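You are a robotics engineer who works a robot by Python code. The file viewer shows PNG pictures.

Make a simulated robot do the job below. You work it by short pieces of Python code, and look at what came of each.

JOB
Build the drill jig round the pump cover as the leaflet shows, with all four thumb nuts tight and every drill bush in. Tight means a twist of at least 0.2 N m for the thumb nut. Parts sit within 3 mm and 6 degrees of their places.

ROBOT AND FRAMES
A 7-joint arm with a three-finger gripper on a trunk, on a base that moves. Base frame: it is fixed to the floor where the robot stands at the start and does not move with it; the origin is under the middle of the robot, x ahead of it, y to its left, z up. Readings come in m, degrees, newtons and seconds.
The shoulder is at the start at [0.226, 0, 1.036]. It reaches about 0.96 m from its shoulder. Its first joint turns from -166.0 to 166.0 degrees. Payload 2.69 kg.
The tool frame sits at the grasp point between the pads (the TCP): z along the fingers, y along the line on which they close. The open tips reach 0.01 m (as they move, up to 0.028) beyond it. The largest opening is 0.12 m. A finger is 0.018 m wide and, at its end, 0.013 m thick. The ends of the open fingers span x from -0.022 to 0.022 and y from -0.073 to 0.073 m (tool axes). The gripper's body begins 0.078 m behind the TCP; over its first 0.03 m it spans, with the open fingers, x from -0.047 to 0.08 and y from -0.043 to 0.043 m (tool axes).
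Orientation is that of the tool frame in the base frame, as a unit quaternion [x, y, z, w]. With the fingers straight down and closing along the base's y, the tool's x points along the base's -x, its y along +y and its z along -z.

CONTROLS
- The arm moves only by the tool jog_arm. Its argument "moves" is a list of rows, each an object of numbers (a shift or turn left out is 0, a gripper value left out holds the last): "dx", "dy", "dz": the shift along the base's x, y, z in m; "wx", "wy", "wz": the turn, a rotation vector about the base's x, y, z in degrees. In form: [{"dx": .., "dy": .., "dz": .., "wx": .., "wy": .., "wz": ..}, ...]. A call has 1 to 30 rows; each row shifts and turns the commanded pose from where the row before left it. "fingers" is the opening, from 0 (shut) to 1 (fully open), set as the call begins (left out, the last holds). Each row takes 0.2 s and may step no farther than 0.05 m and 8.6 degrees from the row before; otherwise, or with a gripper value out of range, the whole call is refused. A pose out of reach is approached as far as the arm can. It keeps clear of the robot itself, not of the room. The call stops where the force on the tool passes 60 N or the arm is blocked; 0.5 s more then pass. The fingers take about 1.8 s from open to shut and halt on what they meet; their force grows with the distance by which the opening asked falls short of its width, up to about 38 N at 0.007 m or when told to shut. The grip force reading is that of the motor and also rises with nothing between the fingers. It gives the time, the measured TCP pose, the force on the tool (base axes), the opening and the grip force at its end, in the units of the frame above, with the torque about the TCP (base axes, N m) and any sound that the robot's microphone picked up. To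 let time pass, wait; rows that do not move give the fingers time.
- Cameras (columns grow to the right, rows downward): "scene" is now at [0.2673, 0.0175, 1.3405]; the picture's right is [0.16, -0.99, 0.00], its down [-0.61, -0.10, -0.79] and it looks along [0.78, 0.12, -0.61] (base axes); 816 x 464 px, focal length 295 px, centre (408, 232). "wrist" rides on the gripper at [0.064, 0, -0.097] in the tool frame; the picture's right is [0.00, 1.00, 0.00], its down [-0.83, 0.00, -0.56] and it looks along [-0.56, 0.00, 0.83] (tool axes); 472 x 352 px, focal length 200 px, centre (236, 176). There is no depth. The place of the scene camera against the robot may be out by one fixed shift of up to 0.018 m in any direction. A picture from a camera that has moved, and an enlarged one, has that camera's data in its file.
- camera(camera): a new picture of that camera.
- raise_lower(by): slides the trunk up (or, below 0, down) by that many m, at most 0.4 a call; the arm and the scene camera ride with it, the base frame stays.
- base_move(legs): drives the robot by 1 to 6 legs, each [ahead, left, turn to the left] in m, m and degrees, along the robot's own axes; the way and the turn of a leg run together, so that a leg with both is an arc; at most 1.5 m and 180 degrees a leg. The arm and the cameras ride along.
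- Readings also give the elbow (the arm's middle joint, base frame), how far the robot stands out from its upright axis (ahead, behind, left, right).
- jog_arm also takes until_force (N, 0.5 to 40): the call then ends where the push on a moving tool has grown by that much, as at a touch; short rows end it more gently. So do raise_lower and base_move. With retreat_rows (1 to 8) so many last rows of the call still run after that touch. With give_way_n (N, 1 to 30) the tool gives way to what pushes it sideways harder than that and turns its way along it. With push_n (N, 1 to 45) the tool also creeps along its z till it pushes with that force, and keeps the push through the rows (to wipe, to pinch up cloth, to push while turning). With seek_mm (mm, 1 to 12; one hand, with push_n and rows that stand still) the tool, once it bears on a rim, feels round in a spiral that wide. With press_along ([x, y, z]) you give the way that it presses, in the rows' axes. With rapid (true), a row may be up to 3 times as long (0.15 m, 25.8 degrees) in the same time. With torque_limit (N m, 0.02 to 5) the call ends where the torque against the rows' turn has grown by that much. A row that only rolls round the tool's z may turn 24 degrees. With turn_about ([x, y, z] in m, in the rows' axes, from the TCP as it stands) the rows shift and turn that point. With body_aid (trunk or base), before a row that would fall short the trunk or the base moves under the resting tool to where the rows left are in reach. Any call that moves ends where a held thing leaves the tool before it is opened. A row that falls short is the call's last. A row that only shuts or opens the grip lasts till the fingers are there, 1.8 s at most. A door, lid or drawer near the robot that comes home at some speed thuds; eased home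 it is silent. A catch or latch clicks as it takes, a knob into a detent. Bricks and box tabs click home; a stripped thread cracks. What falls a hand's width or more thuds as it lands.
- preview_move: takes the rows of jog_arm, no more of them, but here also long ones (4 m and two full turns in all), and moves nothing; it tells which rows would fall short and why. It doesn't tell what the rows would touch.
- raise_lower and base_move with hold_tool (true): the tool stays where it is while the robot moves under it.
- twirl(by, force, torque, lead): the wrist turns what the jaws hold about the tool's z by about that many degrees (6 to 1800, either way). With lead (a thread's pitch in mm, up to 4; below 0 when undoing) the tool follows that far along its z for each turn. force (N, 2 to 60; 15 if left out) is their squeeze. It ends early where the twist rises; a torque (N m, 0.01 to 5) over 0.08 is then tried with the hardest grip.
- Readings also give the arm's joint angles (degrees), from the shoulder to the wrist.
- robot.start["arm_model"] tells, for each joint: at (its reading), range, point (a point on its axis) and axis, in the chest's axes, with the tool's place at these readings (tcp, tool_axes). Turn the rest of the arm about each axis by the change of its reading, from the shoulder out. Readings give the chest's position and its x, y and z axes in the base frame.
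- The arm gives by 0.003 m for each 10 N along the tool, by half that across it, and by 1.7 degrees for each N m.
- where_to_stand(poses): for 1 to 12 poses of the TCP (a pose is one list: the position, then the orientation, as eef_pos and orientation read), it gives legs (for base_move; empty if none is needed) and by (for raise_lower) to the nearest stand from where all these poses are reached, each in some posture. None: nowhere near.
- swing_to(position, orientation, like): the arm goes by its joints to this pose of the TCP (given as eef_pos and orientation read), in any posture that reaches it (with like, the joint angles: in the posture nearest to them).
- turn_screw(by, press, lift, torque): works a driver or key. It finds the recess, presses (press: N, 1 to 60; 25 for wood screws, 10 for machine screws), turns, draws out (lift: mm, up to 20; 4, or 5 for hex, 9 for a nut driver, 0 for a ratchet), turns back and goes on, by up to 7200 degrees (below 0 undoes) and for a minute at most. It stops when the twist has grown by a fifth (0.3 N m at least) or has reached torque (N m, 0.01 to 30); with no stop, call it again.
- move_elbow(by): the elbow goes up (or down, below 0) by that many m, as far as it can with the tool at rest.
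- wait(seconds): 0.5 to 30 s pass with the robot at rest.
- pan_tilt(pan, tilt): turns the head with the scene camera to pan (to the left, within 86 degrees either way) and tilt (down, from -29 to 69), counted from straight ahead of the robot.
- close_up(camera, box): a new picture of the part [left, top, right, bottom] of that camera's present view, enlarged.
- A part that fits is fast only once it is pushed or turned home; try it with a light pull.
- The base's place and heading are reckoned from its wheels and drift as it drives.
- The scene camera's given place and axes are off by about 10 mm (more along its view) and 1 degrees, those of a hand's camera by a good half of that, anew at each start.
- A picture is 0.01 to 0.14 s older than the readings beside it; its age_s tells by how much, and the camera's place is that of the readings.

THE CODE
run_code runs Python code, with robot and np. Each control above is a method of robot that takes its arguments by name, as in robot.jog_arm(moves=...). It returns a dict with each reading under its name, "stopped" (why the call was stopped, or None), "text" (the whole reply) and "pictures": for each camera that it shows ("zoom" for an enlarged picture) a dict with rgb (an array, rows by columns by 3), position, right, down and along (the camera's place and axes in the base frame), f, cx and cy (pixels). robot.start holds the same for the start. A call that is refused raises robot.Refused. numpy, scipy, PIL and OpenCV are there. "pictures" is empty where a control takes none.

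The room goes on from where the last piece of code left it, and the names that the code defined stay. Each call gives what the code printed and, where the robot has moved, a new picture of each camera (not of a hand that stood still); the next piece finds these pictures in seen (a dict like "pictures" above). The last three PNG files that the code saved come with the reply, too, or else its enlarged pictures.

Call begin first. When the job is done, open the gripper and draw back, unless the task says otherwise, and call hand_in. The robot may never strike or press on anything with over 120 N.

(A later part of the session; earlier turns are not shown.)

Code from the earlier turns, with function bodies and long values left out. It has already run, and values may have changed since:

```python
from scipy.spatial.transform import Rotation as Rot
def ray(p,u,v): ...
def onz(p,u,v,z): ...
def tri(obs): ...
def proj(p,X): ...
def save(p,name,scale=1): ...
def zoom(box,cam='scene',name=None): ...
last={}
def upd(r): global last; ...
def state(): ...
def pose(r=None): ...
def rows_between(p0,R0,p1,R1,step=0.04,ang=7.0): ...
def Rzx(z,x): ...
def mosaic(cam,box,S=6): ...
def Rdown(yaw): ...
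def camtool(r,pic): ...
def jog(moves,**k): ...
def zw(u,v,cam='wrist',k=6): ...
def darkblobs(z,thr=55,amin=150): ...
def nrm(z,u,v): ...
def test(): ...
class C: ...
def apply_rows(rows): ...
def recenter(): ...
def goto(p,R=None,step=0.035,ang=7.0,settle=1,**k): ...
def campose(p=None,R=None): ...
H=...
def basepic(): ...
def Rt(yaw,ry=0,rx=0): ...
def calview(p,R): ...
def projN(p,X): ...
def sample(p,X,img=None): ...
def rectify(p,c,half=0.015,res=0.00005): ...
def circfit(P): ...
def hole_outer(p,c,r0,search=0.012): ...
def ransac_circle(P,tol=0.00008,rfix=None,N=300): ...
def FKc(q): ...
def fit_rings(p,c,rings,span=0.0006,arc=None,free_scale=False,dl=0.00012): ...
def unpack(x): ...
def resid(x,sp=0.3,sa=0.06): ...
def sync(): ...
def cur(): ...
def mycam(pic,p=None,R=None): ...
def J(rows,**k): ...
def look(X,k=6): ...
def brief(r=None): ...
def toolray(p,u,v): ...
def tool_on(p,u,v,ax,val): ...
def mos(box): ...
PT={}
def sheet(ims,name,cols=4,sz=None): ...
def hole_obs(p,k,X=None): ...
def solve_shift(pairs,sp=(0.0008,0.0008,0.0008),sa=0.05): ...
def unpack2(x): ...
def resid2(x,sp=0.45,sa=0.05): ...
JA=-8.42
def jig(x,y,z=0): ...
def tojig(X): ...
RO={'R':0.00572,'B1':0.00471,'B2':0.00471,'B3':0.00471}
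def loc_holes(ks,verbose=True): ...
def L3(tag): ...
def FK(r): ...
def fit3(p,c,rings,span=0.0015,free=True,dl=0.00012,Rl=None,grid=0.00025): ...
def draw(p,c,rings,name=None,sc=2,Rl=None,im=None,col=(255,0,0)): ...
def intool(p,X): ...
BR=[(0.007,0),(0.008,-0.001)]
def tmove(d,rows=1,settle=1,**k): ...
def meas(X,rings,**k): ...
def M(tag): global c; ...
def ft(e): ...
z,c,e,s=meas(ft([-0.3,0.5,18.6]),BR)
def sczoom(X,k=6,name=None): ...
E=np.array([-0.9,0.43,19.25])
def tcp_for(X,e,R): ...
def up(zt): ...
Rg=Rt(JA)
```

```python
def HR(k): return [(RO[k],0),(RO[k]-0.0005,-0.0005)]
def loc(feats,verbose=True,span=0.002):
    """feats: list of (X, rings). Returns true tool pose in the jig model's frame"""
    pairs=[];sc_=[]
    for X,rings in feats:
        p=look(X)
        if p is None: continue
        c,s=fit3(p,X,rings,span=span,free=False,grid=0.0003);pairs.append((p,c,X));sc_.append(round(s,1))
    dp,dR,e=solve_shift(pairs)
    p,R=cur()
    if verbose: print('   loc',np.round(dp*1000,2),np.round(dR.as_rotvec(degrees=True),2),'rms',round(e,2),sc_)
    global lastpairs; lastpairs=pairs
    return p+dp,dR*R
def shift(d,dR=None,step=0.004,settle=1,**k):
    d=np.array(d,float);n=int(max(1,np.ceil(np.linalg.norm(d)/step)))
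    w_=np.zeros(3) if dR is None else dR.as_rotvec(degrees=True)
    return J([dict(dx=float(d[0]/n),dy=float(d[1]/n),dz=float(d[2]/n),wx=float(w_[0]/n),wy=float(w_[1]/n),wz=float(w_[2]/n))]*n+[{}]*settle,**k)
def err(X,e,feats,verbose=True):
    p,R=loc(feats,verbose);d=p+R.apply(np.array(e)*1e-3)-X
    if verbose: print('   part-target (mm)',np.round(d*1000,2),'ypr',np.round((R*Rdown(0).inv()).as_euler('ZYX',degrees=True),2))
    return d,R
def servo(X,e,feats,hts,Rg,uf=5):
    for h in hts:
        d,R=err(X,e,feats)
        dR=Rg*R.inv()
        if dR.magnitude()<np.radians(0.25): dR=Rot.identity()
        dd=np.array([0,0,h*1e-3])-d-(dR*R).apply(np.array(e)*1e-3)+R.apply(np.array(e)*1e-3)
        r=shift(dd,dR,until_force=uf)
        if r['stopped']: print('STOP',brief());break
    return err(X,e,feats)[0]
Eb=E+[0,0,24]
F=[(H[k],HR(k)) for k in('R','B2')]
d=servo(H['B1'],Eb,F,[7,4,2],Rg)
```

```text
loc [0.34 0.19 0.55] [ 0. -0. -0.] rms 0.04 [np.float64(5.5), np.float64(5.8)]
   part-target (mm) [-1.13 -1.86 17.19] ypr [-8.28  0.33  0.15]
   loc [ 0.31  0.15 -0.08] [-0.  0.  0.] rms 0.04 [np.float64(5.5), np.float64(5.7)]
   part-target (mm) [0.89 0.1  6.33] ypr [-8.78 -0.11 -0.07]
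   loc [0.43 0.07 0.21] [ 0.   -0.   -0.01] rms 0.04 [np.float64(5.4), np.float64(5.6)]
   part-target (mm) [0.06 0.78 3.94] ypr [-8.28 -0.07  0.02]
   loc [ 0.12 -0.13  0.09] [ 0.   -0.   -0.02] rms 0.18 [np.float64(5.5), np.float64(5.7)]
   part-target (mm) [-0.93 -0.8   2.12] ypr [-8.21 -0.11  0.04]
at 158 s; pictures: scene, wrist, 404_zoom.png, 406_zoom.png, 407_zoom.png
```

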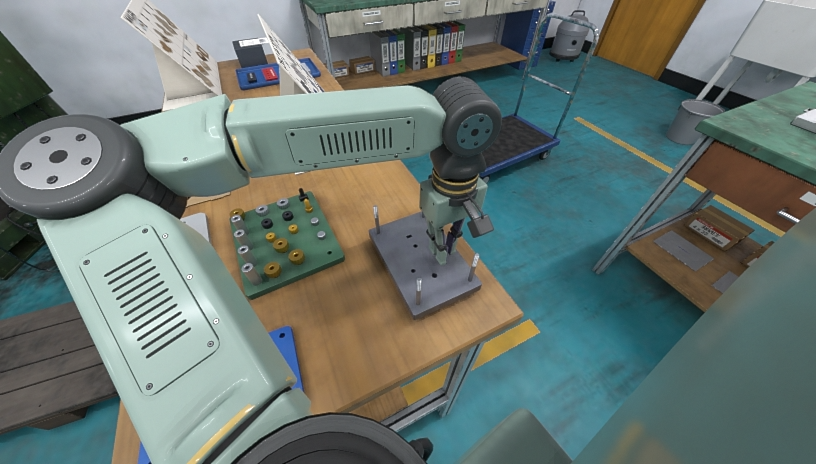

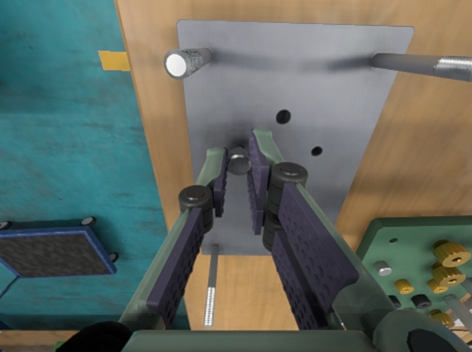

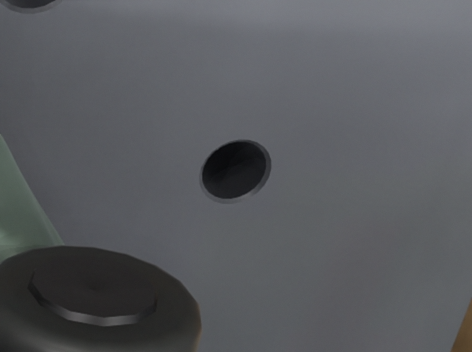

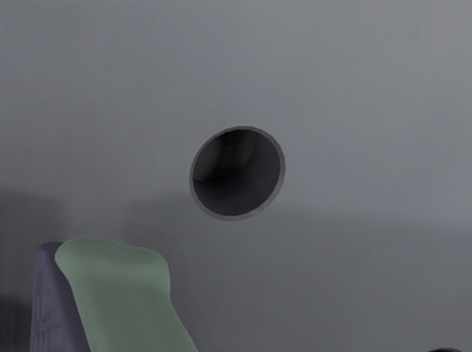

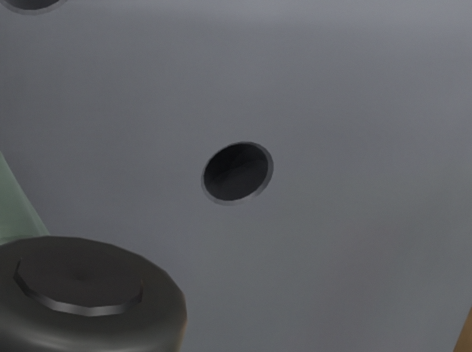

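```python
def servo(X,e,feats,hts,Rg,uf=5,errf=None):
    """averaging servo: steps down through heights hts (mm above target)"""
    errf=errf or (lambda:err(X,e,feats))
    cum=np.zeros(3);offs=[];rots=[];rcum=np.zeros(3)
    for i,h in enumerate(hts):
        d,R=errf()
        rv=(R*Rg.inv()).as_rotvec(degrees=True)
        rots.append(rv-rcum);offs.append(d-cum)
        wts=np.array([0.4]+[1]*(len(offs)-1))
        off=np.average(offs,0,wts);ro=np.average(rots,0,wts)
        dd=np.array([0,0,h*1e-3])-off-cum
        dr=-ro-rcum
        if np.linalg.norm(dr)<0.15: dr=np.zeros(3)
        dR=Rot.from_rotvec(dr,degrees=True)
        corr=(dR*R).apply(np.array(e)*1e-3)-R.apply(np.array(e)*1e-3)
        r=shift(dd-corr,dR,until_force=uf);cum+=dd;rcum+=dr
        if r['stopped']: print('STOP',brief());break
    return errf()[0]
shift([0.0005,0.0006,-0.001]);d,_=err(H['B1'],Eb,F)
r=J([{'dz':-0.001}]*16,until_force=8);print(brief());state();print(brief());d,_=err(H['B1'],Eb,F)
z,c,e,s=meas(ft(E),BR);print(e,s);save(z,'a.png')
```

```text
loc [ 0.58  0.45 -0.07] [-0. -0. -0.] rms 0.03 [np.float64(5.6), np.float64(5.9)]
   part-target (mm) [ 0.06 -0.51  1.69] ypr [-8.29 -0.09 -0.12]
t=162.4 fk=[675.1 -74.2 910.6] rd=[674.8 -73.8 910.4] ypr=[-8.35 -0.23 -0.09] F=[0.9, 0.1, 6.3] M=[0.01, 0.0, -0.02] gap=0.0152 gf=37.8 stop=None
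t=162.9 fk=[675.3 -74.3 910.8] rd=[674.8 -73.8 910.4] ypr=[-8.25 -0.13 -0.1 ] F=[0.27, 0.18, 5.72] M=[0.0, -0.02, 0.02] gap=0.0152 gf=37.6 stop=None
   loc [0.14 0.55 0.07] [ 0.   -0.   -0.01] rms 0.04 [np.float64(5.2), np.float64(5.6)]
   part-target (mm) [  0.2   -0.08 -12.67] ypr [-8.25 -0.13 -0.1 ]
[-0.8561  0.4335 19.1594] 5.2060065269470215
at 163 s; pictures: scene, wrist, a.png
```

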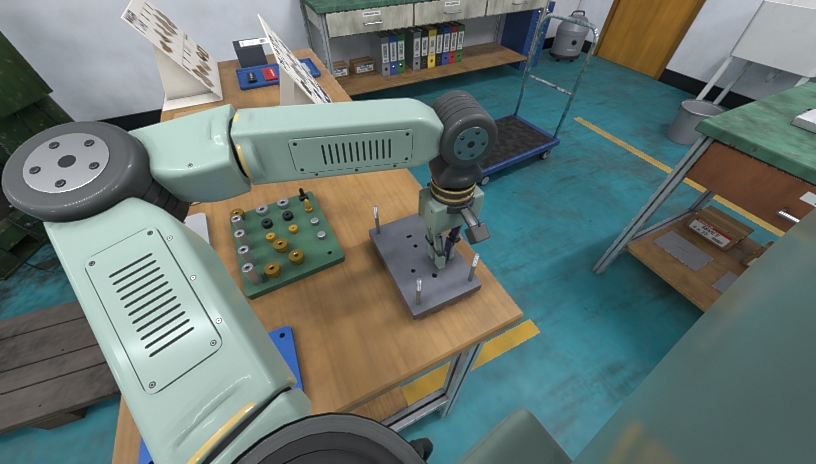

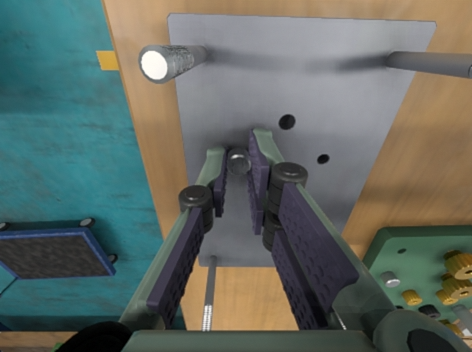

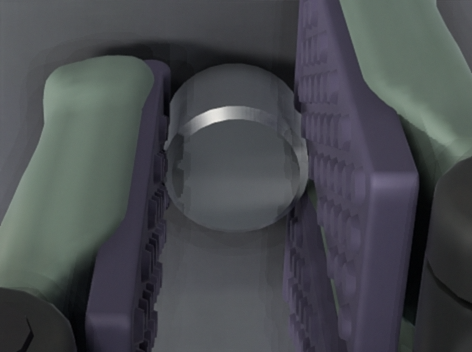

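```python
r=J([{'dz':-0.001}]*3+[{}]*2);print(brief());d,_=err(H['B1'],Eb,F)
r=J([{'dz':0.002}]*2+[{}]*2);print(brief())
r=J([{}],fingers=0.25);print(brief())
r=J([{'dz':0.006}]*4+[{}]);print(brief())
p,R=loc(F);z=look(H['B1']+[0,0,0.012]);z=mycam(z,p,R);c,s=fit3(z,H['B1']+[0,0,0.012],BR);print(tojig(c),s);_=draw(z,c,BR,'a.png')
```

```text
t=164.0 fk=[675.2 -73.8 910. ] rd=[674.7 -73.8 910.3] ypr=[-8.32 -0.19 -0.  ] F=[0.23, 0.94, 12.64] M=[0.06, 0.0, 0.0] gap=0.0152 gf=38.3 stop=None
   loc [0.2  0.16 0.36] [ 0.   -0.   -0.03] rms 0.2 [np.float64(5.1), np.float64(5.4)]
   part-target (mm) [  0.27   0.07 -13.11] ypr [-8.35 -0.2  -0.  ]
t=164.9 fk=[675.3 -74.3 910.7] rd=[674.8 -73.9 910.4] ypr=[-8.25 -0.13 -0.1 ] F=[0.02, 0.27, 2.93] M=[-0.02, -0.07, 0.01] gap=0.0152 gf=37.6 stop=None
t=165.7 fk=[675.1 -74.2 909.9] rd=[675.8 -73.2 910.1] ypr=[-8.32 -0.17 -0.1 ] F=[0.01, 0.12, 0.74] M=[0.02, 0.02, 0.02] gap=0.0298 gf=0.2 stop=None
t=166.9 fk=[674.9 -74.1 933.5] rd=[677.  -73.9 933.3] ypr=[-8.25 -0.13 -0.18] F=[0.5, -0.3, -0.2] M=[0.0, -0.04, 0.01] gap=0.0298 gf=0.1 stop=None
   loc [0.39 0.4  0.11] [ 0.   -0.   -0.01] rms 0.07 [np.float64(5.9), np.float64(5.8)]
[-25.9879 -30.0829  11.6305] 5.8300251960754395
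at 167 s; pictures: scene, wrist, a.png
```

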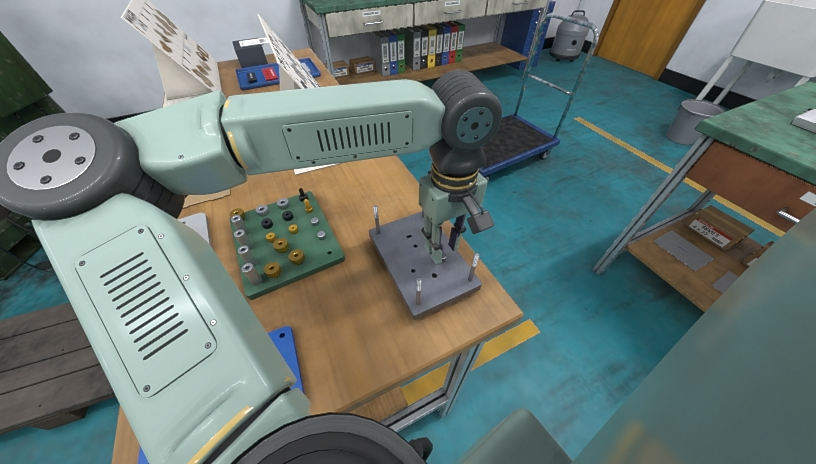

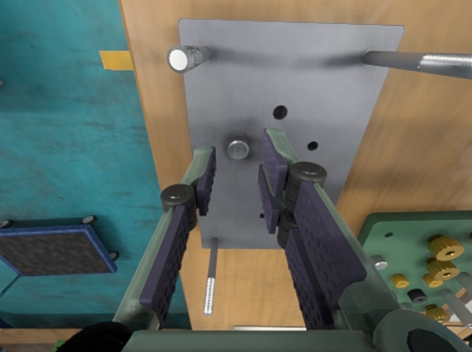

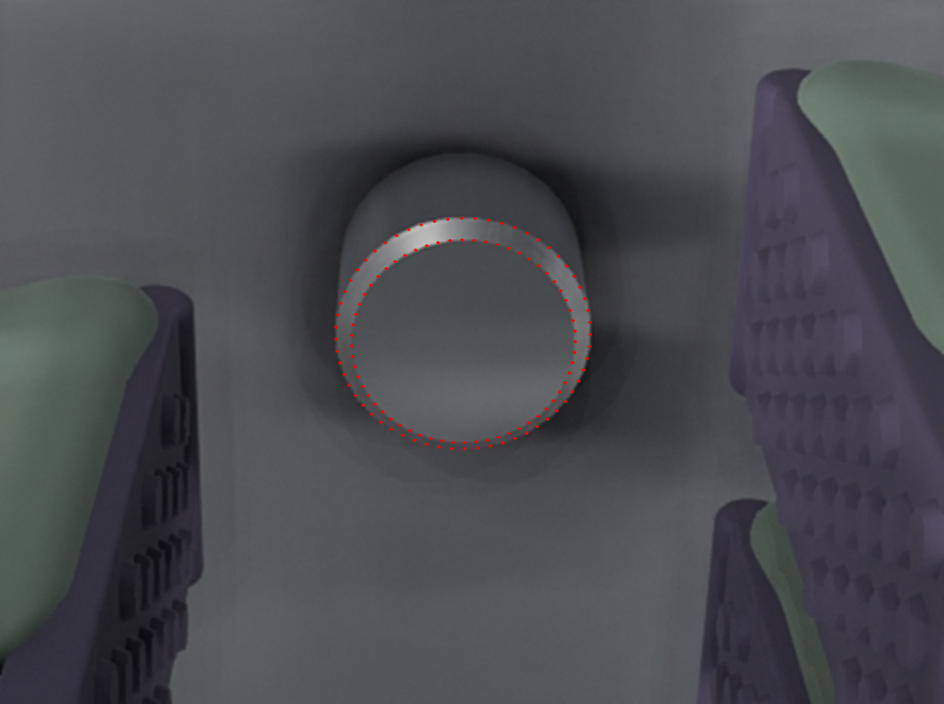

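```python
GX=-0.8
def pick(X,rings,ztop,opening,yaw,gy=0.4,safe=1.02,hover=24,span=0.002,free=True,close=0.0,lift=0.035):
    Rg=Rt(yaw);e=np.array([GX,gy,ztop]);st={'X':np.array(X,float)}
    up(safe)
    goto(np.r_[tcp_for(X,e,Rg)[:2],safe],Rg,fingers=opening/120,settle=0)
    goto(tcp_for(st['X']+[0,0,hover*1e-3],e,Rg),Rg,step=0.025,settle=2)
    def ef():
        z=look(st['X']);c,s=fit3(z,st['X'],rings,span=span,free=free);st['X']=c;st['z']=z
        p,R=cur();d=p+R.apply(e*1e-3)-c
        print('   pick err',np.round(d*1000,2),'score',round(s,1),'X',np.round(c*1000,1));return d,R
    d=servo(None,e,None,[hover*0.6,hover*0.3,0],Rg,errf=ef,uf=6)
    if last['stopped'] or np.linalg.norm(d[:2])>0.002: print('pick halted',brief());return None
    if np.linalg.norm(d[:2])>0.0007:
        shift(-d*np.array([0.7,0.7,0.5]));d,_=ef()
    J([{}],fingers=close);state();print('closed',brief())
    if lift:
        r=J([{'dz':0.003}]*3,until_force=15);print(brief())
        if r['stopped']: return None
        J([{'dz':(lift-0.009)/3}]*3+[{}]);print(brief())
    z,c,e2,s=meas(ft(e),rings,free=free);print('in hand',e2,s);draw(z,c,rings,'inhand.png')
    return e2
def place(X,e,feats,yaw,depth,safe=1.02,hts=(9,5,3,1.5),uf=8,hover=14):
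    Rg=Rt(yaw);up(safe)
    goto(np.r_[tcp_for(X,e,Rg)[:2],safe],Rg,settle=0)
    goto(tcp_for(X+[0,0,hover*1e-3],e,Rg),Rg,step=0.025,settle=2)
    d=servo(X,e,feats,hts,Rg)
    if last['stopped']: return d
    if np.linalg.norm(d[:2])>0.0008:
        shift(-d*np.array([0.6,0.6,0]));d,_=err(X,e,feats)
    n=int(np.ceil(d[2]*1000+depth+2.5));st=0.001*n/min(n,28)
    r=J([{'dz':-st}]*min(n,28),until_force=uf);print(brief());state();print(brief());d,_=err(X,e,feats)
    return d
E=pick(PT['b2']+[0,0,0.0005],BR,19,32,JA)
```

```text
pick err [ 0.39 -2.22 23.64] score 6.7 X [866.7  87.6 877.2]
   pick err [-0.36  0.11 14.11] score 6.6 X [867.1  88.2 876.8]
   pick err [-0.29  0.36  6.64] score 6.8 X [867.3  88.1 877.5]
   pick err [-0.88 -0.57 -0.22] score 7.2 X [867.2  87.9 877.6]
   pick err [-0.31  0.4  -0.16] score 7.1 X [866.7  87.5 877.1]
closed t=176.0 fk=[865.7  88.1 896.1] rd=[866.2  89.3 897.7] ypr=[-8.32 -0.16 -0.01] F=[0.04, 0.4, -0.02] M=[-0.04, 0.0, -0.02] gap=0.0151 gf=37.6 stop=None
t=177.0 fk=[866.5  88.1 906.4] rd=[868.1  89.  906.1] ypr=[-8.28 -0.17 -0.06] F=[-0.1, -0.2, -0.5] M=[0.0, 0.05, 0.02] gap=0.0151 gf=38.3 stop=None
t=178.0 fk=[866.2  87.5 933.3] rd=[866.5  89.1 934.4] ypr=[-8.28 -0.18 -0.11] F=[0.0, -0.1, -0.3] M=[0.0, 0.0, -0.04] gap=0.0151 gf=37.2 stop=None
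in hand [-1.3937  0.3258 19.2042] 5.381721496582031
at 178 s; pictures: scene, wrist, inhand.png
```

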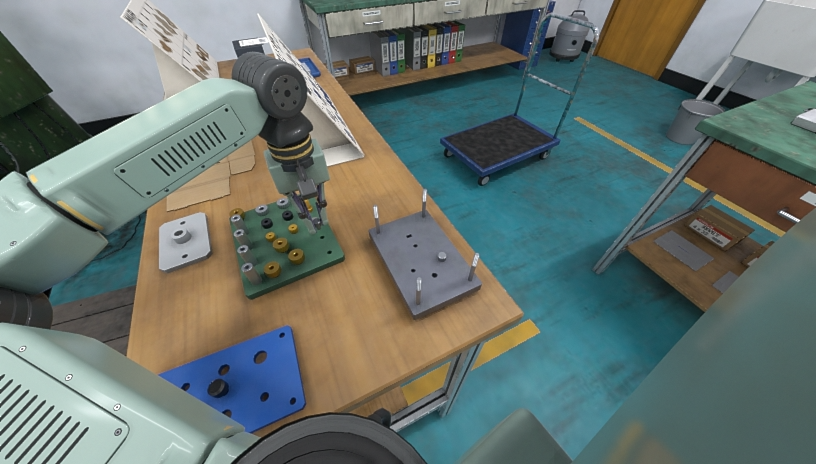

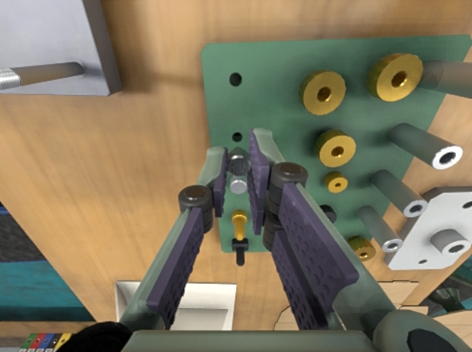

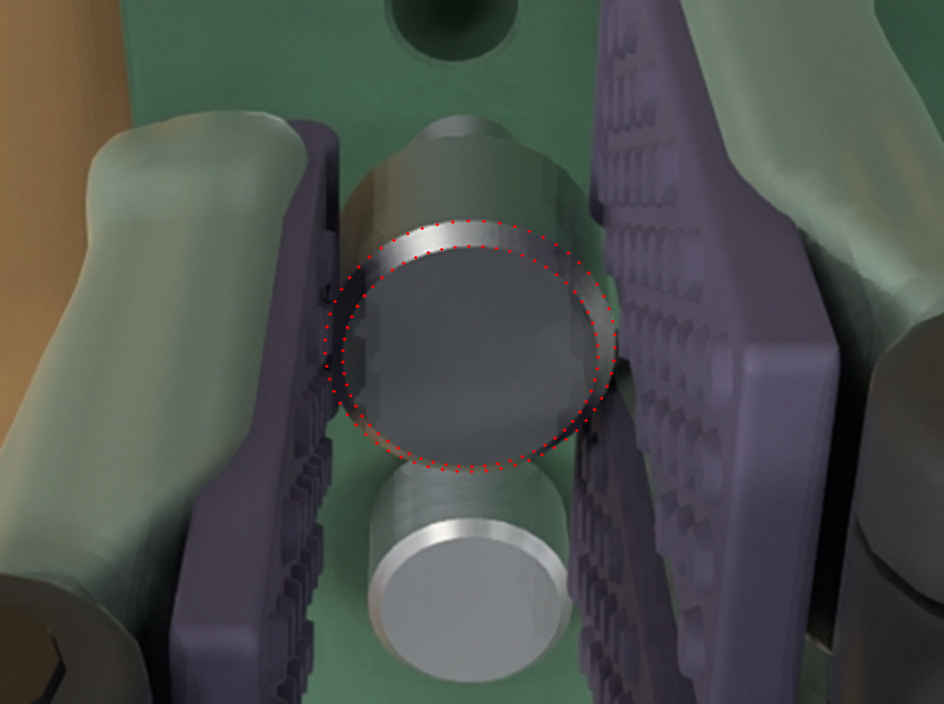

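```python
def BT(k): return (H[k]+[0,0,0.0118],BR)
def release(opening,press=2,lift=0.024,back=3):
    if press:
        J([{'dz':-0.001}]*press+[{}]*2);print('press',brief())
    if back: J([{'dz':back*1e-3},{}])
    J([{}],fingers=opening/120);print('open',brief())
    n=int(np.ceil(lift/0.008));J([{'dz':lift/n}]*n+[{}],until_force=8);print(brief())
def check(X,rings,feats,name='chk.png',free=True):
    p,R=loc(feats);z=mycam(look(X),p,R);c,s=fit3(z,X,rings,free=free);print('check',np.round(tojig(c),2),round(s,1));draw(z,c,rings,name);return c
F=[(H['R'],HR('R')),BT('B1')]
d=place(H['B2'],E+[0,0,24],F,JA,12.5)
```

```text
loc [-0.01  0.27  0.19] [-0.01  0.01  0.04] rms 0.29 [np.float64(5.5), np.float64(5.7)]
   part-target (mm) [ 1.18  0.45 15.41] ypr [-8.12  0.24 -0.1 ]
   loc [ 0.25 -0.03  0.52] [-0.01  0.    0.02] rms 0.17 [np.float64(5.3), np.float64(5.4)]
   part-target (mm) [-0.35  0.23  9.59] ypr [-8.63 -0.46  0.19]
   loc [0.47 0.15 0.64] [-0. -0.  0.] rms 0.03 [np.float64(5.1), np.float64(5.5)]
   part-target (mm) [-0.32 -0.29  5.43] ypr [-8.16  0.3  -0.03]
   loc [ 0.74 -0.    0.64] [-0.    0.    0.01] rms 0.06 [np.float64(5.3), np.float64(5.4)]
   part-target (mm) [-0.21 -0.28  3.15] ypr [-8.15  0.26 -0.02]
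   loc [ 0.25 -0.21  0.66] [-0. -0. -0.] rms 0.04 [np.float64(5.3), np.float64(5.5)]
   part-target (mm) [0.28 0.63 2.19] ypr [-8.13  0.2   0.01]
t=189.7 fk=[683.6 -14.3 910.6] rd=[684.3 -14.2 911.2] ypr=[-8.64  0.19 -0.02] F=[-0.1, -0.9, 0.2] M=[0.04, 0.03, 0.0] gap=0.0151 gf=37.7 stop=stopped in row 18: the force on the tool changed by as much as was asked; the commanded pose now lies on the row's line, as far along as the tool got
t=190.2 fk=[683.9 -14.3 911.4] rd=[683.9 -13.4 911.6] ypr=[-8.67  0.22 -0.02] F=[0.02, -0.01, -0.23] M=[0.01, 0.01, -0.01] gap=0.0151 gf=37.9 stop=None
   loc [0.46 0.22 0.78] [-0. -0. -0.] rms 0.04 [np.float64(5.1), np.float64(5.6)]
   part-target (mm) [  0.53   0.15 -11.32] ypr [-8.67  0.22 -0.02]
at 190 s; pictures: scene, wrist, 462_zoom.png, 465_zoom.png, 466_zoom.png
```

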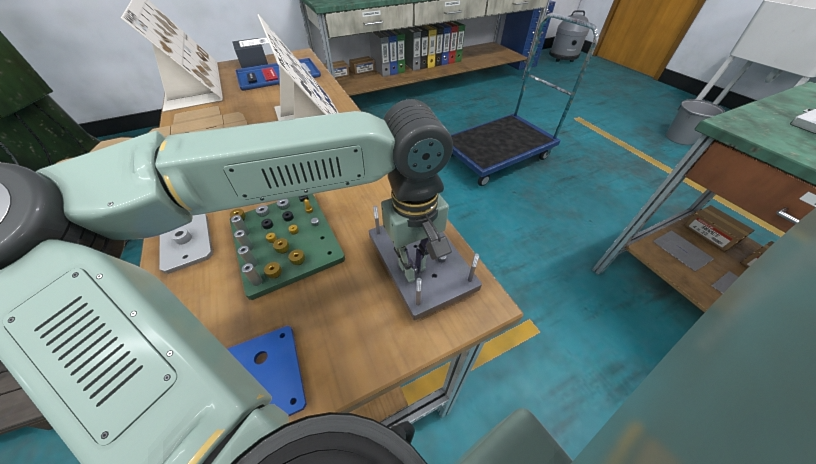

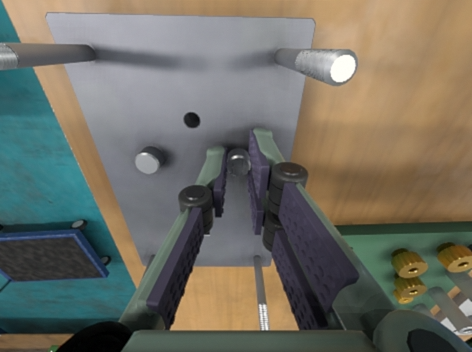

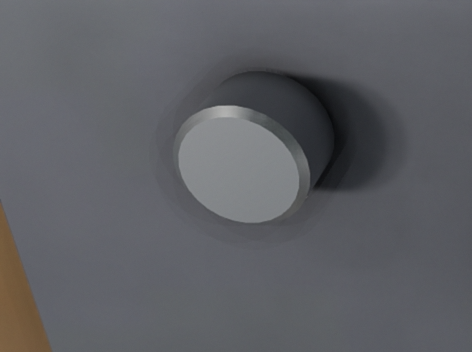

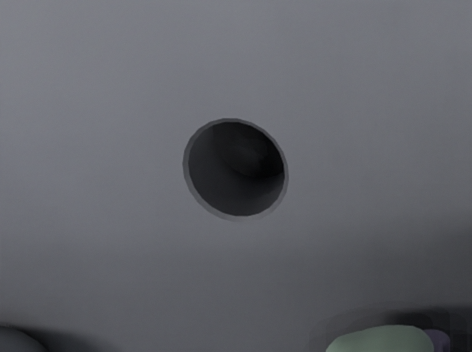

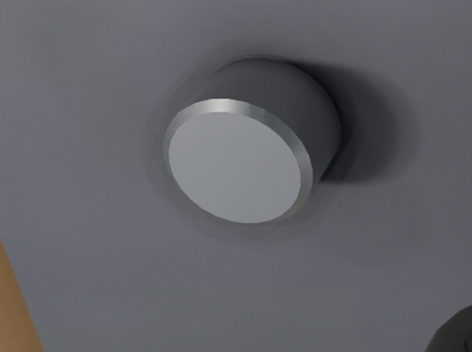

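```python
release(30,press=4,back=3)
check(*BT('B2'),F,'chk2.png')
E=pick(PT['b3']+[0,0,0.001],BR,19,32,JA)
if E is not None and abs(E[2]-19)<1.5 and abs(last['finger_gap']-0.015)<0.001:
    F=[(H['R'],HR('R')),BT('B1'),BT('B2')]
    d=place(H['B3'],E+[0,0,24],F,JA,12.5)
```

```text
press t=191.4 fk=[683.9 -14.6 909.7] rd=[684.2 -13.2 911.9] ypr=[-8.71  0.04 -0.11] F=[0.87, 0.1, 5.37] M=[-0.01, -0.08, 0.01] gap=0.0151 gf=37.7 stop=None
open t=192.7 fk=[683.6 -13.9 910.2] rd=[684.  -13.  912.3] ypr=[-8.63 -0.   -0.08] F=[0.45, -0.45, -0.23] M=[0.01, 0.03, -0.01] gap=0.0299 gf=0.1 stop=None
t=194.2 fk=[683.  -13.1 934. ] rd=[683.6 -13.9 936. ] ypr=[-8.56 -0.01 -0.03] F=[-0.2, -0.4, 0.3] M=[-0.04, -0.01, 0.01] gap=0.0299 gf=0.1 stop=None
   loc [ 0.04 -0.46  0.8 ] [-0.   -0.   -0.01] rms 0.07 [np.float64(5.4), np.float64(5.4)]
check [-25.76  30.21  11.1 ] 5.7
   pick err [-0.92 -1.74 21.18] score 6.9 X [911.9  83.9 877.1]
   pick err [ 0.42  0.2  14.74] score 6.6 X [912.   83.9 877.3]
   pick err [ 1.12 -0.15  6.35] score 6.7 X [911.5  83.1 877.2]
   pick err [ 0.23 -0.67 -0.39] score 7.1 X [912.1  83.5 877.4]
   pick err [-0.02  0.75  0.53] score 7.1 X [912.   83.6 877.6]
closed t=204.0 fk=[910.3  83.2 897.3] rd=[911.4  83.3 897. ] ypr=[-8.29  0.28 -0.02] F=[0.39, 0.27, -0.11] M=[-0.02, -0.01, 0.02] gap=0.0149 gf=37.7 stop=None
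t=205.1 fk=[911.3  84.  906.1] rd=[912.1  84.1 906.7] ypr=[-8.32  0.68 -0.03] F=[-2.6, 1.3, -1.0] M=[0.01, 0.17, -0.01] gap=0.0149 gf=38.0 stop=None
t=206.1 fk=[911.4  83.2 933.6] rd=[911.5  83.9 934.1] ypr=[-8.3   0.24 -0.1 ] F=[0.9, 0.3, 0.3] M=[-0.02, -0.01, 0.02] gap=0.0149 gf=37.9 stop=None
in hand [-1.8703  0.282  20.2374] 5.511594772338867
   loc [ 0.05 -0.17 -0.11] [ 0.    0.02 -0.02] rms 2.67 [np.float64(5.3), np.float64(7.2), np.float64(7.8)]
   part-target (mm) [-0.21 -0.5  13.73] ypr [-8.26 -0.09 -0.4 ]
   loc [ 0.32 -0.28 -0.29] [ 0.    0.02 -0.01] rms 1.71 [np.float64(5.6), np.float64(7.2), np.float64(7.9)]
   part-target (mm) [-0.42 -0.93  8.68] ypr [-8.28 -0.29  0.16]
   loc [ 0.82  0.35 -0.53] [0.   0.02 0.01] rms 1.8 [np.float64(5.9), np.float64(7.3), np.float64(8.1)]
   part-target (mm) [-0.07  0.05  5.08] ypr [-8.84  0.14  0.25]
   loc [ 0.88 -0.08 -0.09] [0.   0.02 0.01] rms 2.78 [np.float64(5.5), np.float64(7.3), np.float64(7.7)]
   part-target (mm) [-0.15 -0.01  2.95] ypr [-8.37  0.31  0.03]
   loc [ 0.5  -0.   -0.42] [ 0.    0.02 -0.02] rms 1.84 [np.float64(5.7), np.float64(7.2), np.float64(8.2)]
   part-target (mm) [-0.48 -0.82  1.44] ypr [-8.44  0.21  0.09]
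   loc [ 0.73  0.1  -0.2 ] [ 0.01  0.02 -0.03] rms 1.84 [np.float64(5.5), np.float64(7.5), np.float64(8.0)]
   part-target (mm) [-0.13  0.43  1.13] ypr [-8.44  0.3   0.08]
t=216.4 fk=[728.8 -50.7 922.1] rd=[728.4 -50.5 921.5] ypr=[-8.38 -0.04 -0.02] F=[0.9, -0.5, 0.7] M=[0.0, -0.02, 0.03] gap=0.0149 gf=38.1 stop=stopped in row 8: the force on the tool changed by as much as was asked; the commanded pose now lies on the row's line, as far along as the tool got
t=216.9 fk=[727.4 -50.3 923.2] rd=[728.5 -49.4 922.7] ypr=[-8.43 -0.02 -0.06] F=[0.38, -0.33, -0.07] M=[0.01, 0.03, -0.01] gap=0.0149 gf=37.6 stop=None
   loc [ 0.33  0.07 -0.36] [ 0.01  0.02 -0.02] rms 1.8 [np.float64(5.6), np.float64(7.6), np.float64(8.0)]
   part-target (mm) [-0.55  0.88 -1.63] ypr [-8.45 -0.   -0.05]
at 217 s; pictures: scene, wrist, chk2.png, inhand.png
```

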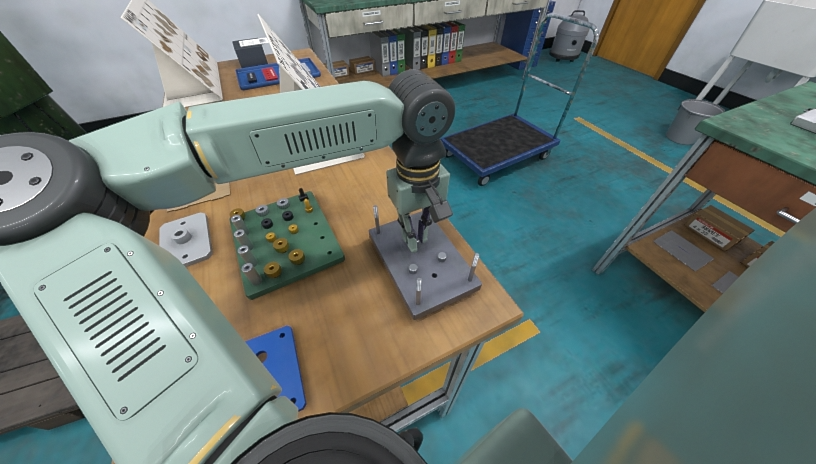

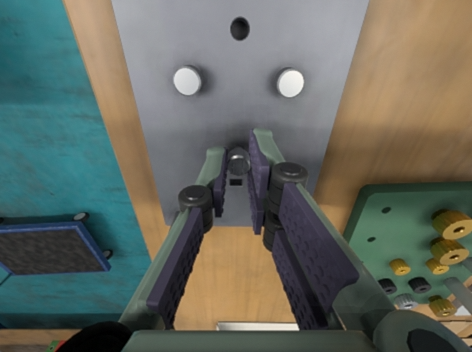

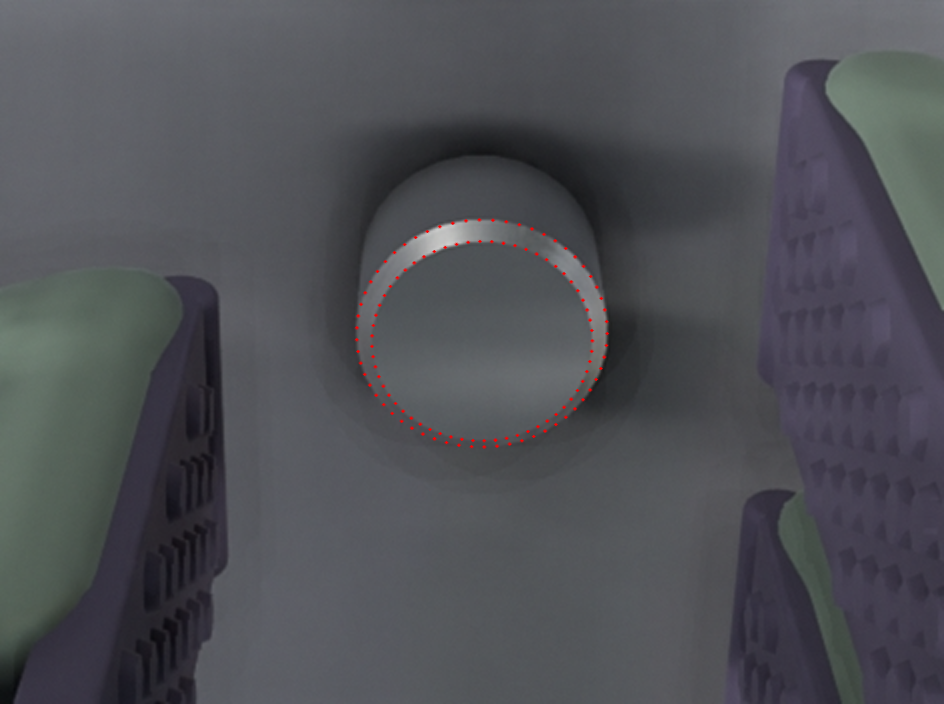

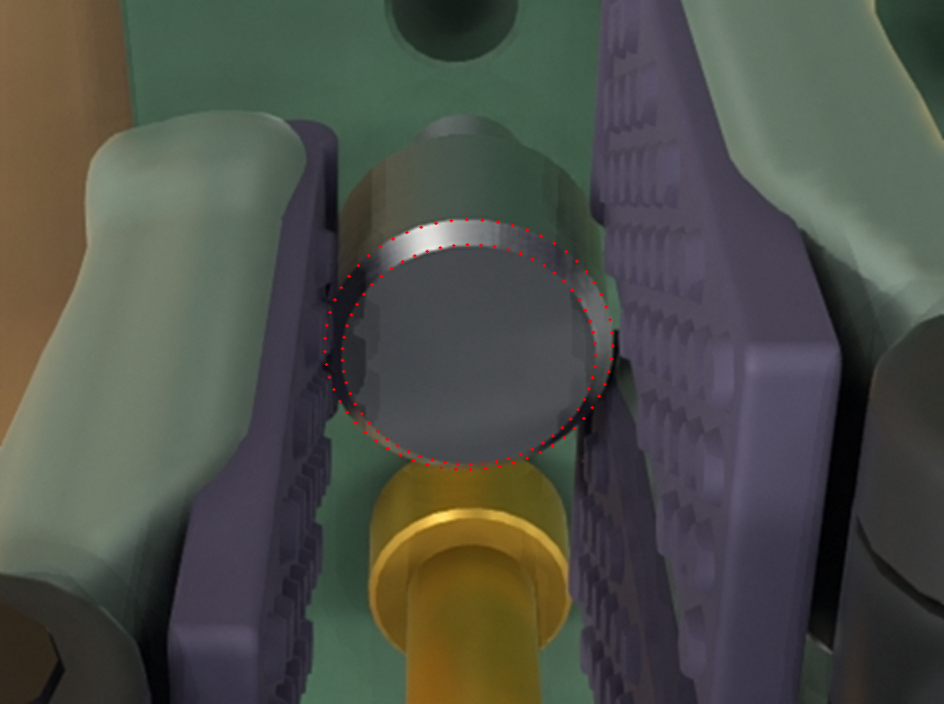

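```python
J([{'dz':0.005}]*3+[{}])
F3=[(H['R'],HR('R')),(H['B3'],[(RO['B3'],0,(90,270)),(RO['B3']-0.0005,-0.0005,(90,270))])]
d,_=err(H['B3'],E+[0,0,24],F3)
d,_=err(H['B3'],E+[0,0,24],F)
z=look(ft([-1,0,32]))
for zz in (18.5,19.3,20.2):
    c,s=fit3(z,ft([-1.3,0.3,zz]),BR,free=False);print(zz,intool(z,c),s)
c,s=fit3(z,ft([-1.3,0.3,19.5]),BR);print(intool(z,c),s)
im=draw(z,c,BR+[(0.008,-0.0118,(120,240)),(0.004,-0.023,(120,240))])
p,R=loc(F3);_=draw(mycam(z,p,R),H['B3'],HR('B3'),'a.png',im=im,col=(0,255,0))
for k_ in('B1','B2'):
    zz=mycam(look(BT(k_)[0]),p,R);print(tojig(fit3(zz,*BT(k_))[0]))
```

```text
loc [ 0.05 -0.11 -0.08] [-0.   -0.    0.01] rms 0.03 [np.float64(5.9), np.float64(5.3)]
   part-target (mm) [-0.4   0.26 14.53] ypr [-8.45 -0.01 -0.02]
   loc [ 0.37 -0.16 -0.58] [ 0.    0.02 -0.  ] rms 1.69 [np.float64(5.9), np.float64(7.3), np.float64(7.9)]
   part-target (mm) [-0.09  0.21 14.02] ypr [-8.46  0.01 -0.02]
18.5 [-0.9685  0.1702 18.5   ] 4.957436561584473
19.3 [-1.3536  0.239  19.3   ] 5.2698283195495605
20.2 [-1.8469  0.2833 20.2001] 5.383221626281738
[-1.8003  0.2801 20.116 ] 5.385612487792969
   loc [ 0.05 -0.11 -0.08] [-0.   -0.    0.01] rms 0.03 [np.float64(5.9), np.float64(5.4)]
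[-26.2238 -30.2084  11.3017]
[-26.2341  30.259   11.3842]
at 219 s; pictures: scene, wrist, a.png
```

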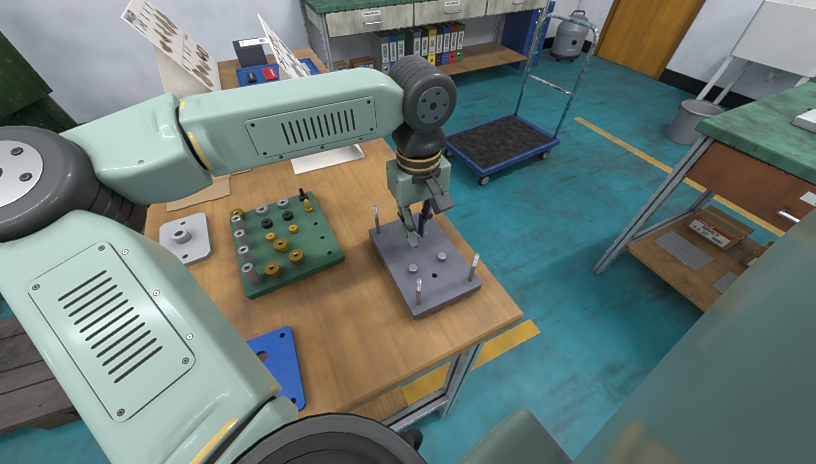

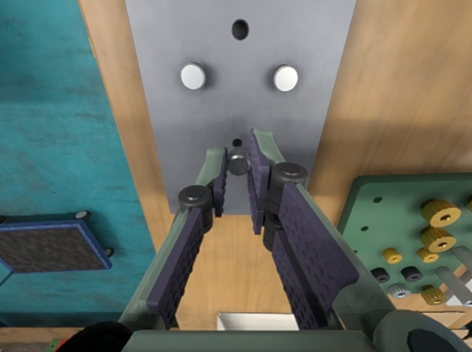

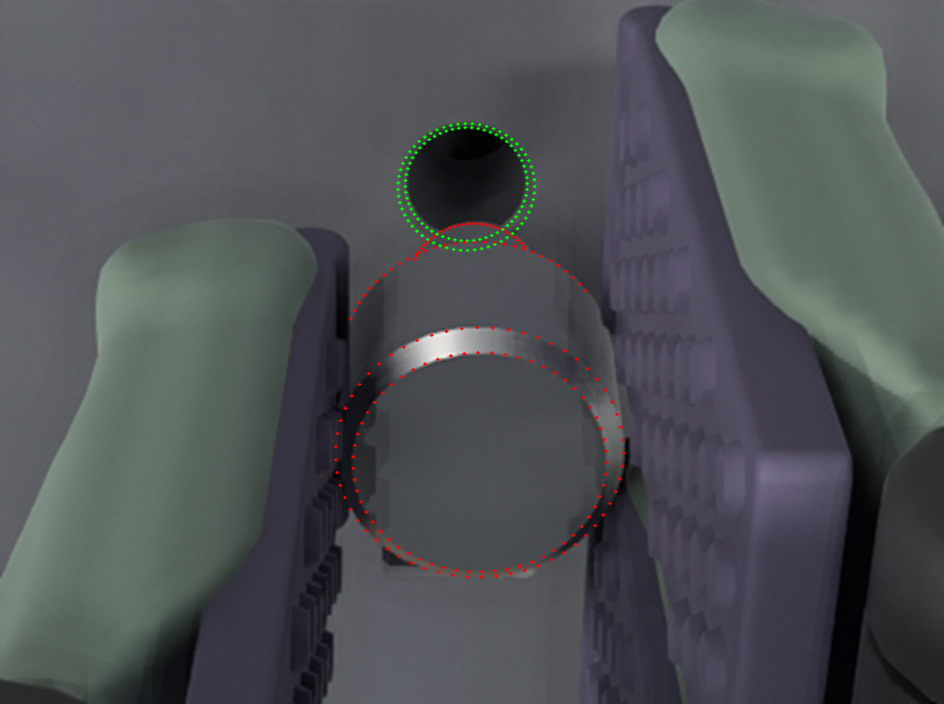

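```python
PG=0.9943
BR=[(0.007*PG,0),(0.008*PG,-0.001)]
BP={}
for k_ in('B1','B2'):
    zz=mycam(look(H[k_]+[0,0,0.012]),p,R);c,s=fit3(zz,H[k_]+[0,0,0.012],BR,free=False);BP[k_]=c;print(tojig(c),tojig(fit3(zz,c,BR)[0]))
def BT(k): return (BP.get(k,H[k]+[0,0,0.012]),BR)
z,c,E,s=meas(ft([-1.4,0.25,19.4]),BR);print(E)
F=[(H['R'],HR('R')),BT('B1'),BT('B2')]
def insert(X,e,feats,Rg,depth,hts=(9,5,3,1.5),uf=8):
    d=servo(X,e,feats,hts,Rg)
    if last['stopped']: return d
    if np.linalg.norm(d[:2])>0.0008:
        shift(-d*np.array([0.5,0.5,0]));d,_=err(X,e,feats)
    n=int(np.ceil(d[2]*1000+depth+2.5));st=0.001*n/min(n,28)
    r=J([{'dz':-st}]*min(n,28),until_force=uf);print(brief());state();print(brief());d,_=err(X,e,feats)
    return d
d=insert(H['B3'],E+[0,0,24],F,Rt(JA),12)
```

```text
[-26.311 -30.079  12.   ] [-26.3229 -30.0546  12.1205]
[-26.3124  30.1087  12.    ] [-26.323   30.0839  12.1071]
[-1.3579  0.2455 19.3654]
   loc [ 0.05 -0.12 -0.07] [-0.   -0.    0.01] rms 0.02 [np.float64(6.0), np.float64(7.4), np.float64(8.0)]
   part-target (mm) [-0.91  0.29 15.4 ] ypr [-8.45 -0.01 -0.02]
   loc [-0.09 -0.15  0.03] [ 0.    0.   -0.01] rms 0.05 [np.float64(5.8), np.float64(7.2), np.float64(8.2)]
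   part-target (mm) [-0.39  0.99  9.23] ypr [-8.42 -0.01 -0.02]
   loc [-0.11 -0.34  0.28] [ 0.   -0.   -0.09] rms 0.15 [np.float64(5.5), np.float64(7.7), np.float64(8.2)]
   part-target (mm) [ 1.14 -0.51  5.46] ypr [-8.42  0.04  0.04]
   loc [0.24 0.37 0.54] [ 0.01  0.02 -0.05] rms 0.76 [np.float64(5.4), np.float64(7.4), np.float64(8.2)]
   part-target (mm) [-0.13 -0.58  3.56] ypr [-8.41  0.05 -0.05]
   loc [ 0.11  0.06 -0.01] [ 0.   -0.   -0.03] rms 0.08 [np.float64(5.9), np.float64(7.3), np.float64(8.4)]
   part-target (mm) [-0.09 -0.63  1.24] ypr [-8.41  0.01 -0.01]
t=224.7 fk=[728.2 -52.  910.8] rd=[728.6 -50.5 912.6] ypr=[-8.5  -0.08 -0.11] F=[0.6, 1.0, 4.8] M=[0.0, -0.02, 0.03] gap=0.0149 gf=37.4 stop=None
t=225.2 fk=[728.7 -51.5 910.7] rd=[728.6 -50.5 912.6] ypr=[-8.4  -0.08 -0.11] F=[-0.05, 0.67, 5.42] M=[-0.04, -0.02, -0.02] gap=0.0149 gf=38.2 stop=None
   loc [-0.19  0.14  0.74] [ 0.01  0.03 -0.05] rms 0.92 [np.float64(5.6), np.float64(7.5), np.float64(8.0)]
   part-target (mm) [ -0.23  -0.28 -12.14] ypr [-8.45 -0.05 -0.1 ]
at 225 s; pictures: scene, wrist, 560_zoom.png, 561_zoom.png, 562_zoom.png
```

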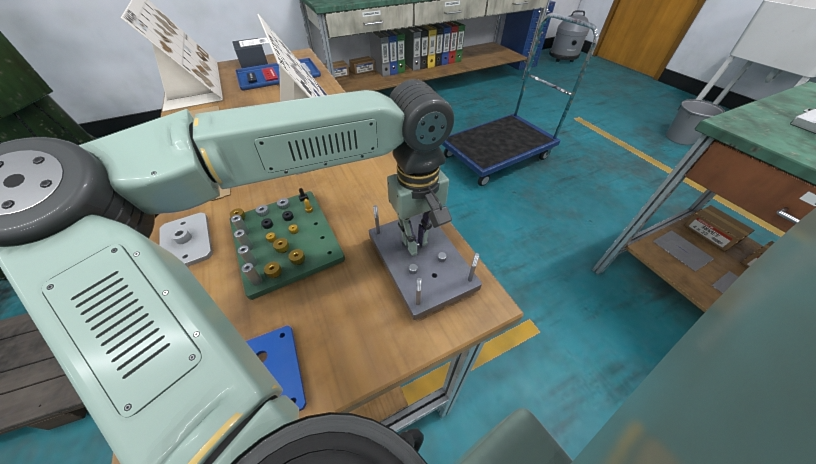

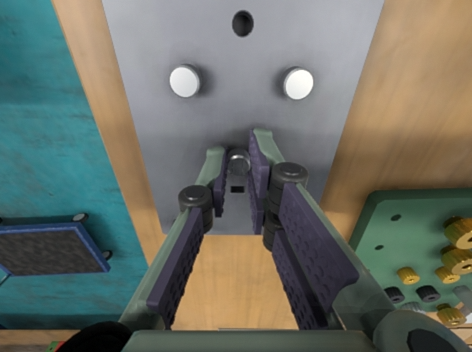

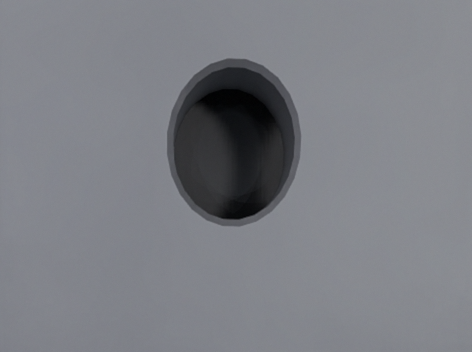

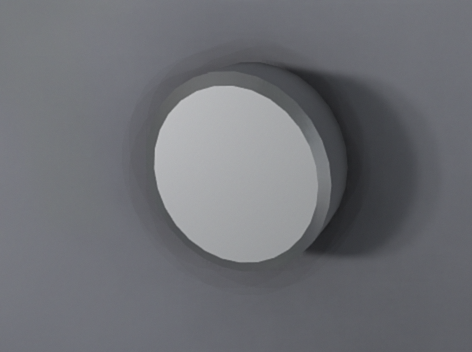

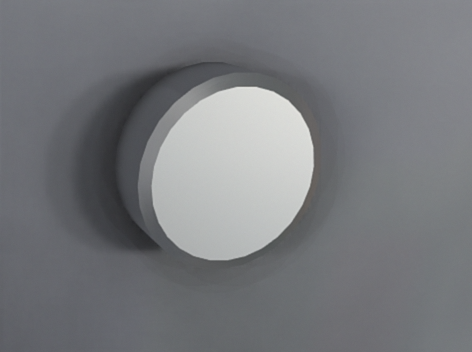

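```python
release(30,press=2,back=3)
BP['B3']=check(H['B3']+[0,0,0.012],BR,F,'chk2.png',free=False)
up(1.02)
Rg=Rt(JA);X=PT['rpc']+[0,0,0.001]
goto(np.r_[tcp_for(X,[GX,0.4,0],Rg)[:2],1.02],Rg,fingers=32/120,settle=0)
goto(tcp_for(X,[GX,0.4,70],Rg),Rg,step=0.025,settle=2);print(brief())
z=look(X+[0,0,0.01]);save(z,'a.png',2)
z2=look(X+[0.045,-0.004,0.01]);save(z2,'b.png',2)
```

```text
press t=226.1 fk=[729.1 -51.6 910.8] rd=[728.6 -50.5 912.6] ypr=[-8.4  -0.18 -0.11] F=[0.07, 1.65, 10.19] M=[0.01, -0.02, -0.02] gap=0.0149 gf=38.1 stop=None
open t=227.4 fk=[728.5 -51.  909.9] rd=[728.4 -51.6 910.6] ypr=[-8.47 -0.13  0.  ] F=[0.14, 0.24, 0.83] M=[0.0, -0.03, 0.02] gap=0.0298 gf=0.5 stop=None
t=228.8 fk=[728.6 -51.3 934.5] rd=[728.2 -51.6 934.6] ypr=[-8.48 -0.12 -0.06] F=[0.5, 1.1, 0.0] M=[0.01, 0.0, 0.01] gap=0.0298 gf=0.0 stop=None
   loc [0.03 0.11 0.02] [-0.    0.    0.02] rms 0.06 [np.float64(6.0), np.float64(7.5), np.float64(8.2)]
check [23.61 -0.24 12.  ] 5.7
t=233.4 fk=[955.7  78.6 944.3] rd=[956.9  77.8 945.6] ypr=[-8.36 -0.26  0.06] F=[0.01, 0.09, 0.13] M=[0.0, 0.0, 0.01] gap=0.0317 gf=0.1 stop=None
at 233 s; pictures: scene, wrist, chk2.png, a.png, b.png
```

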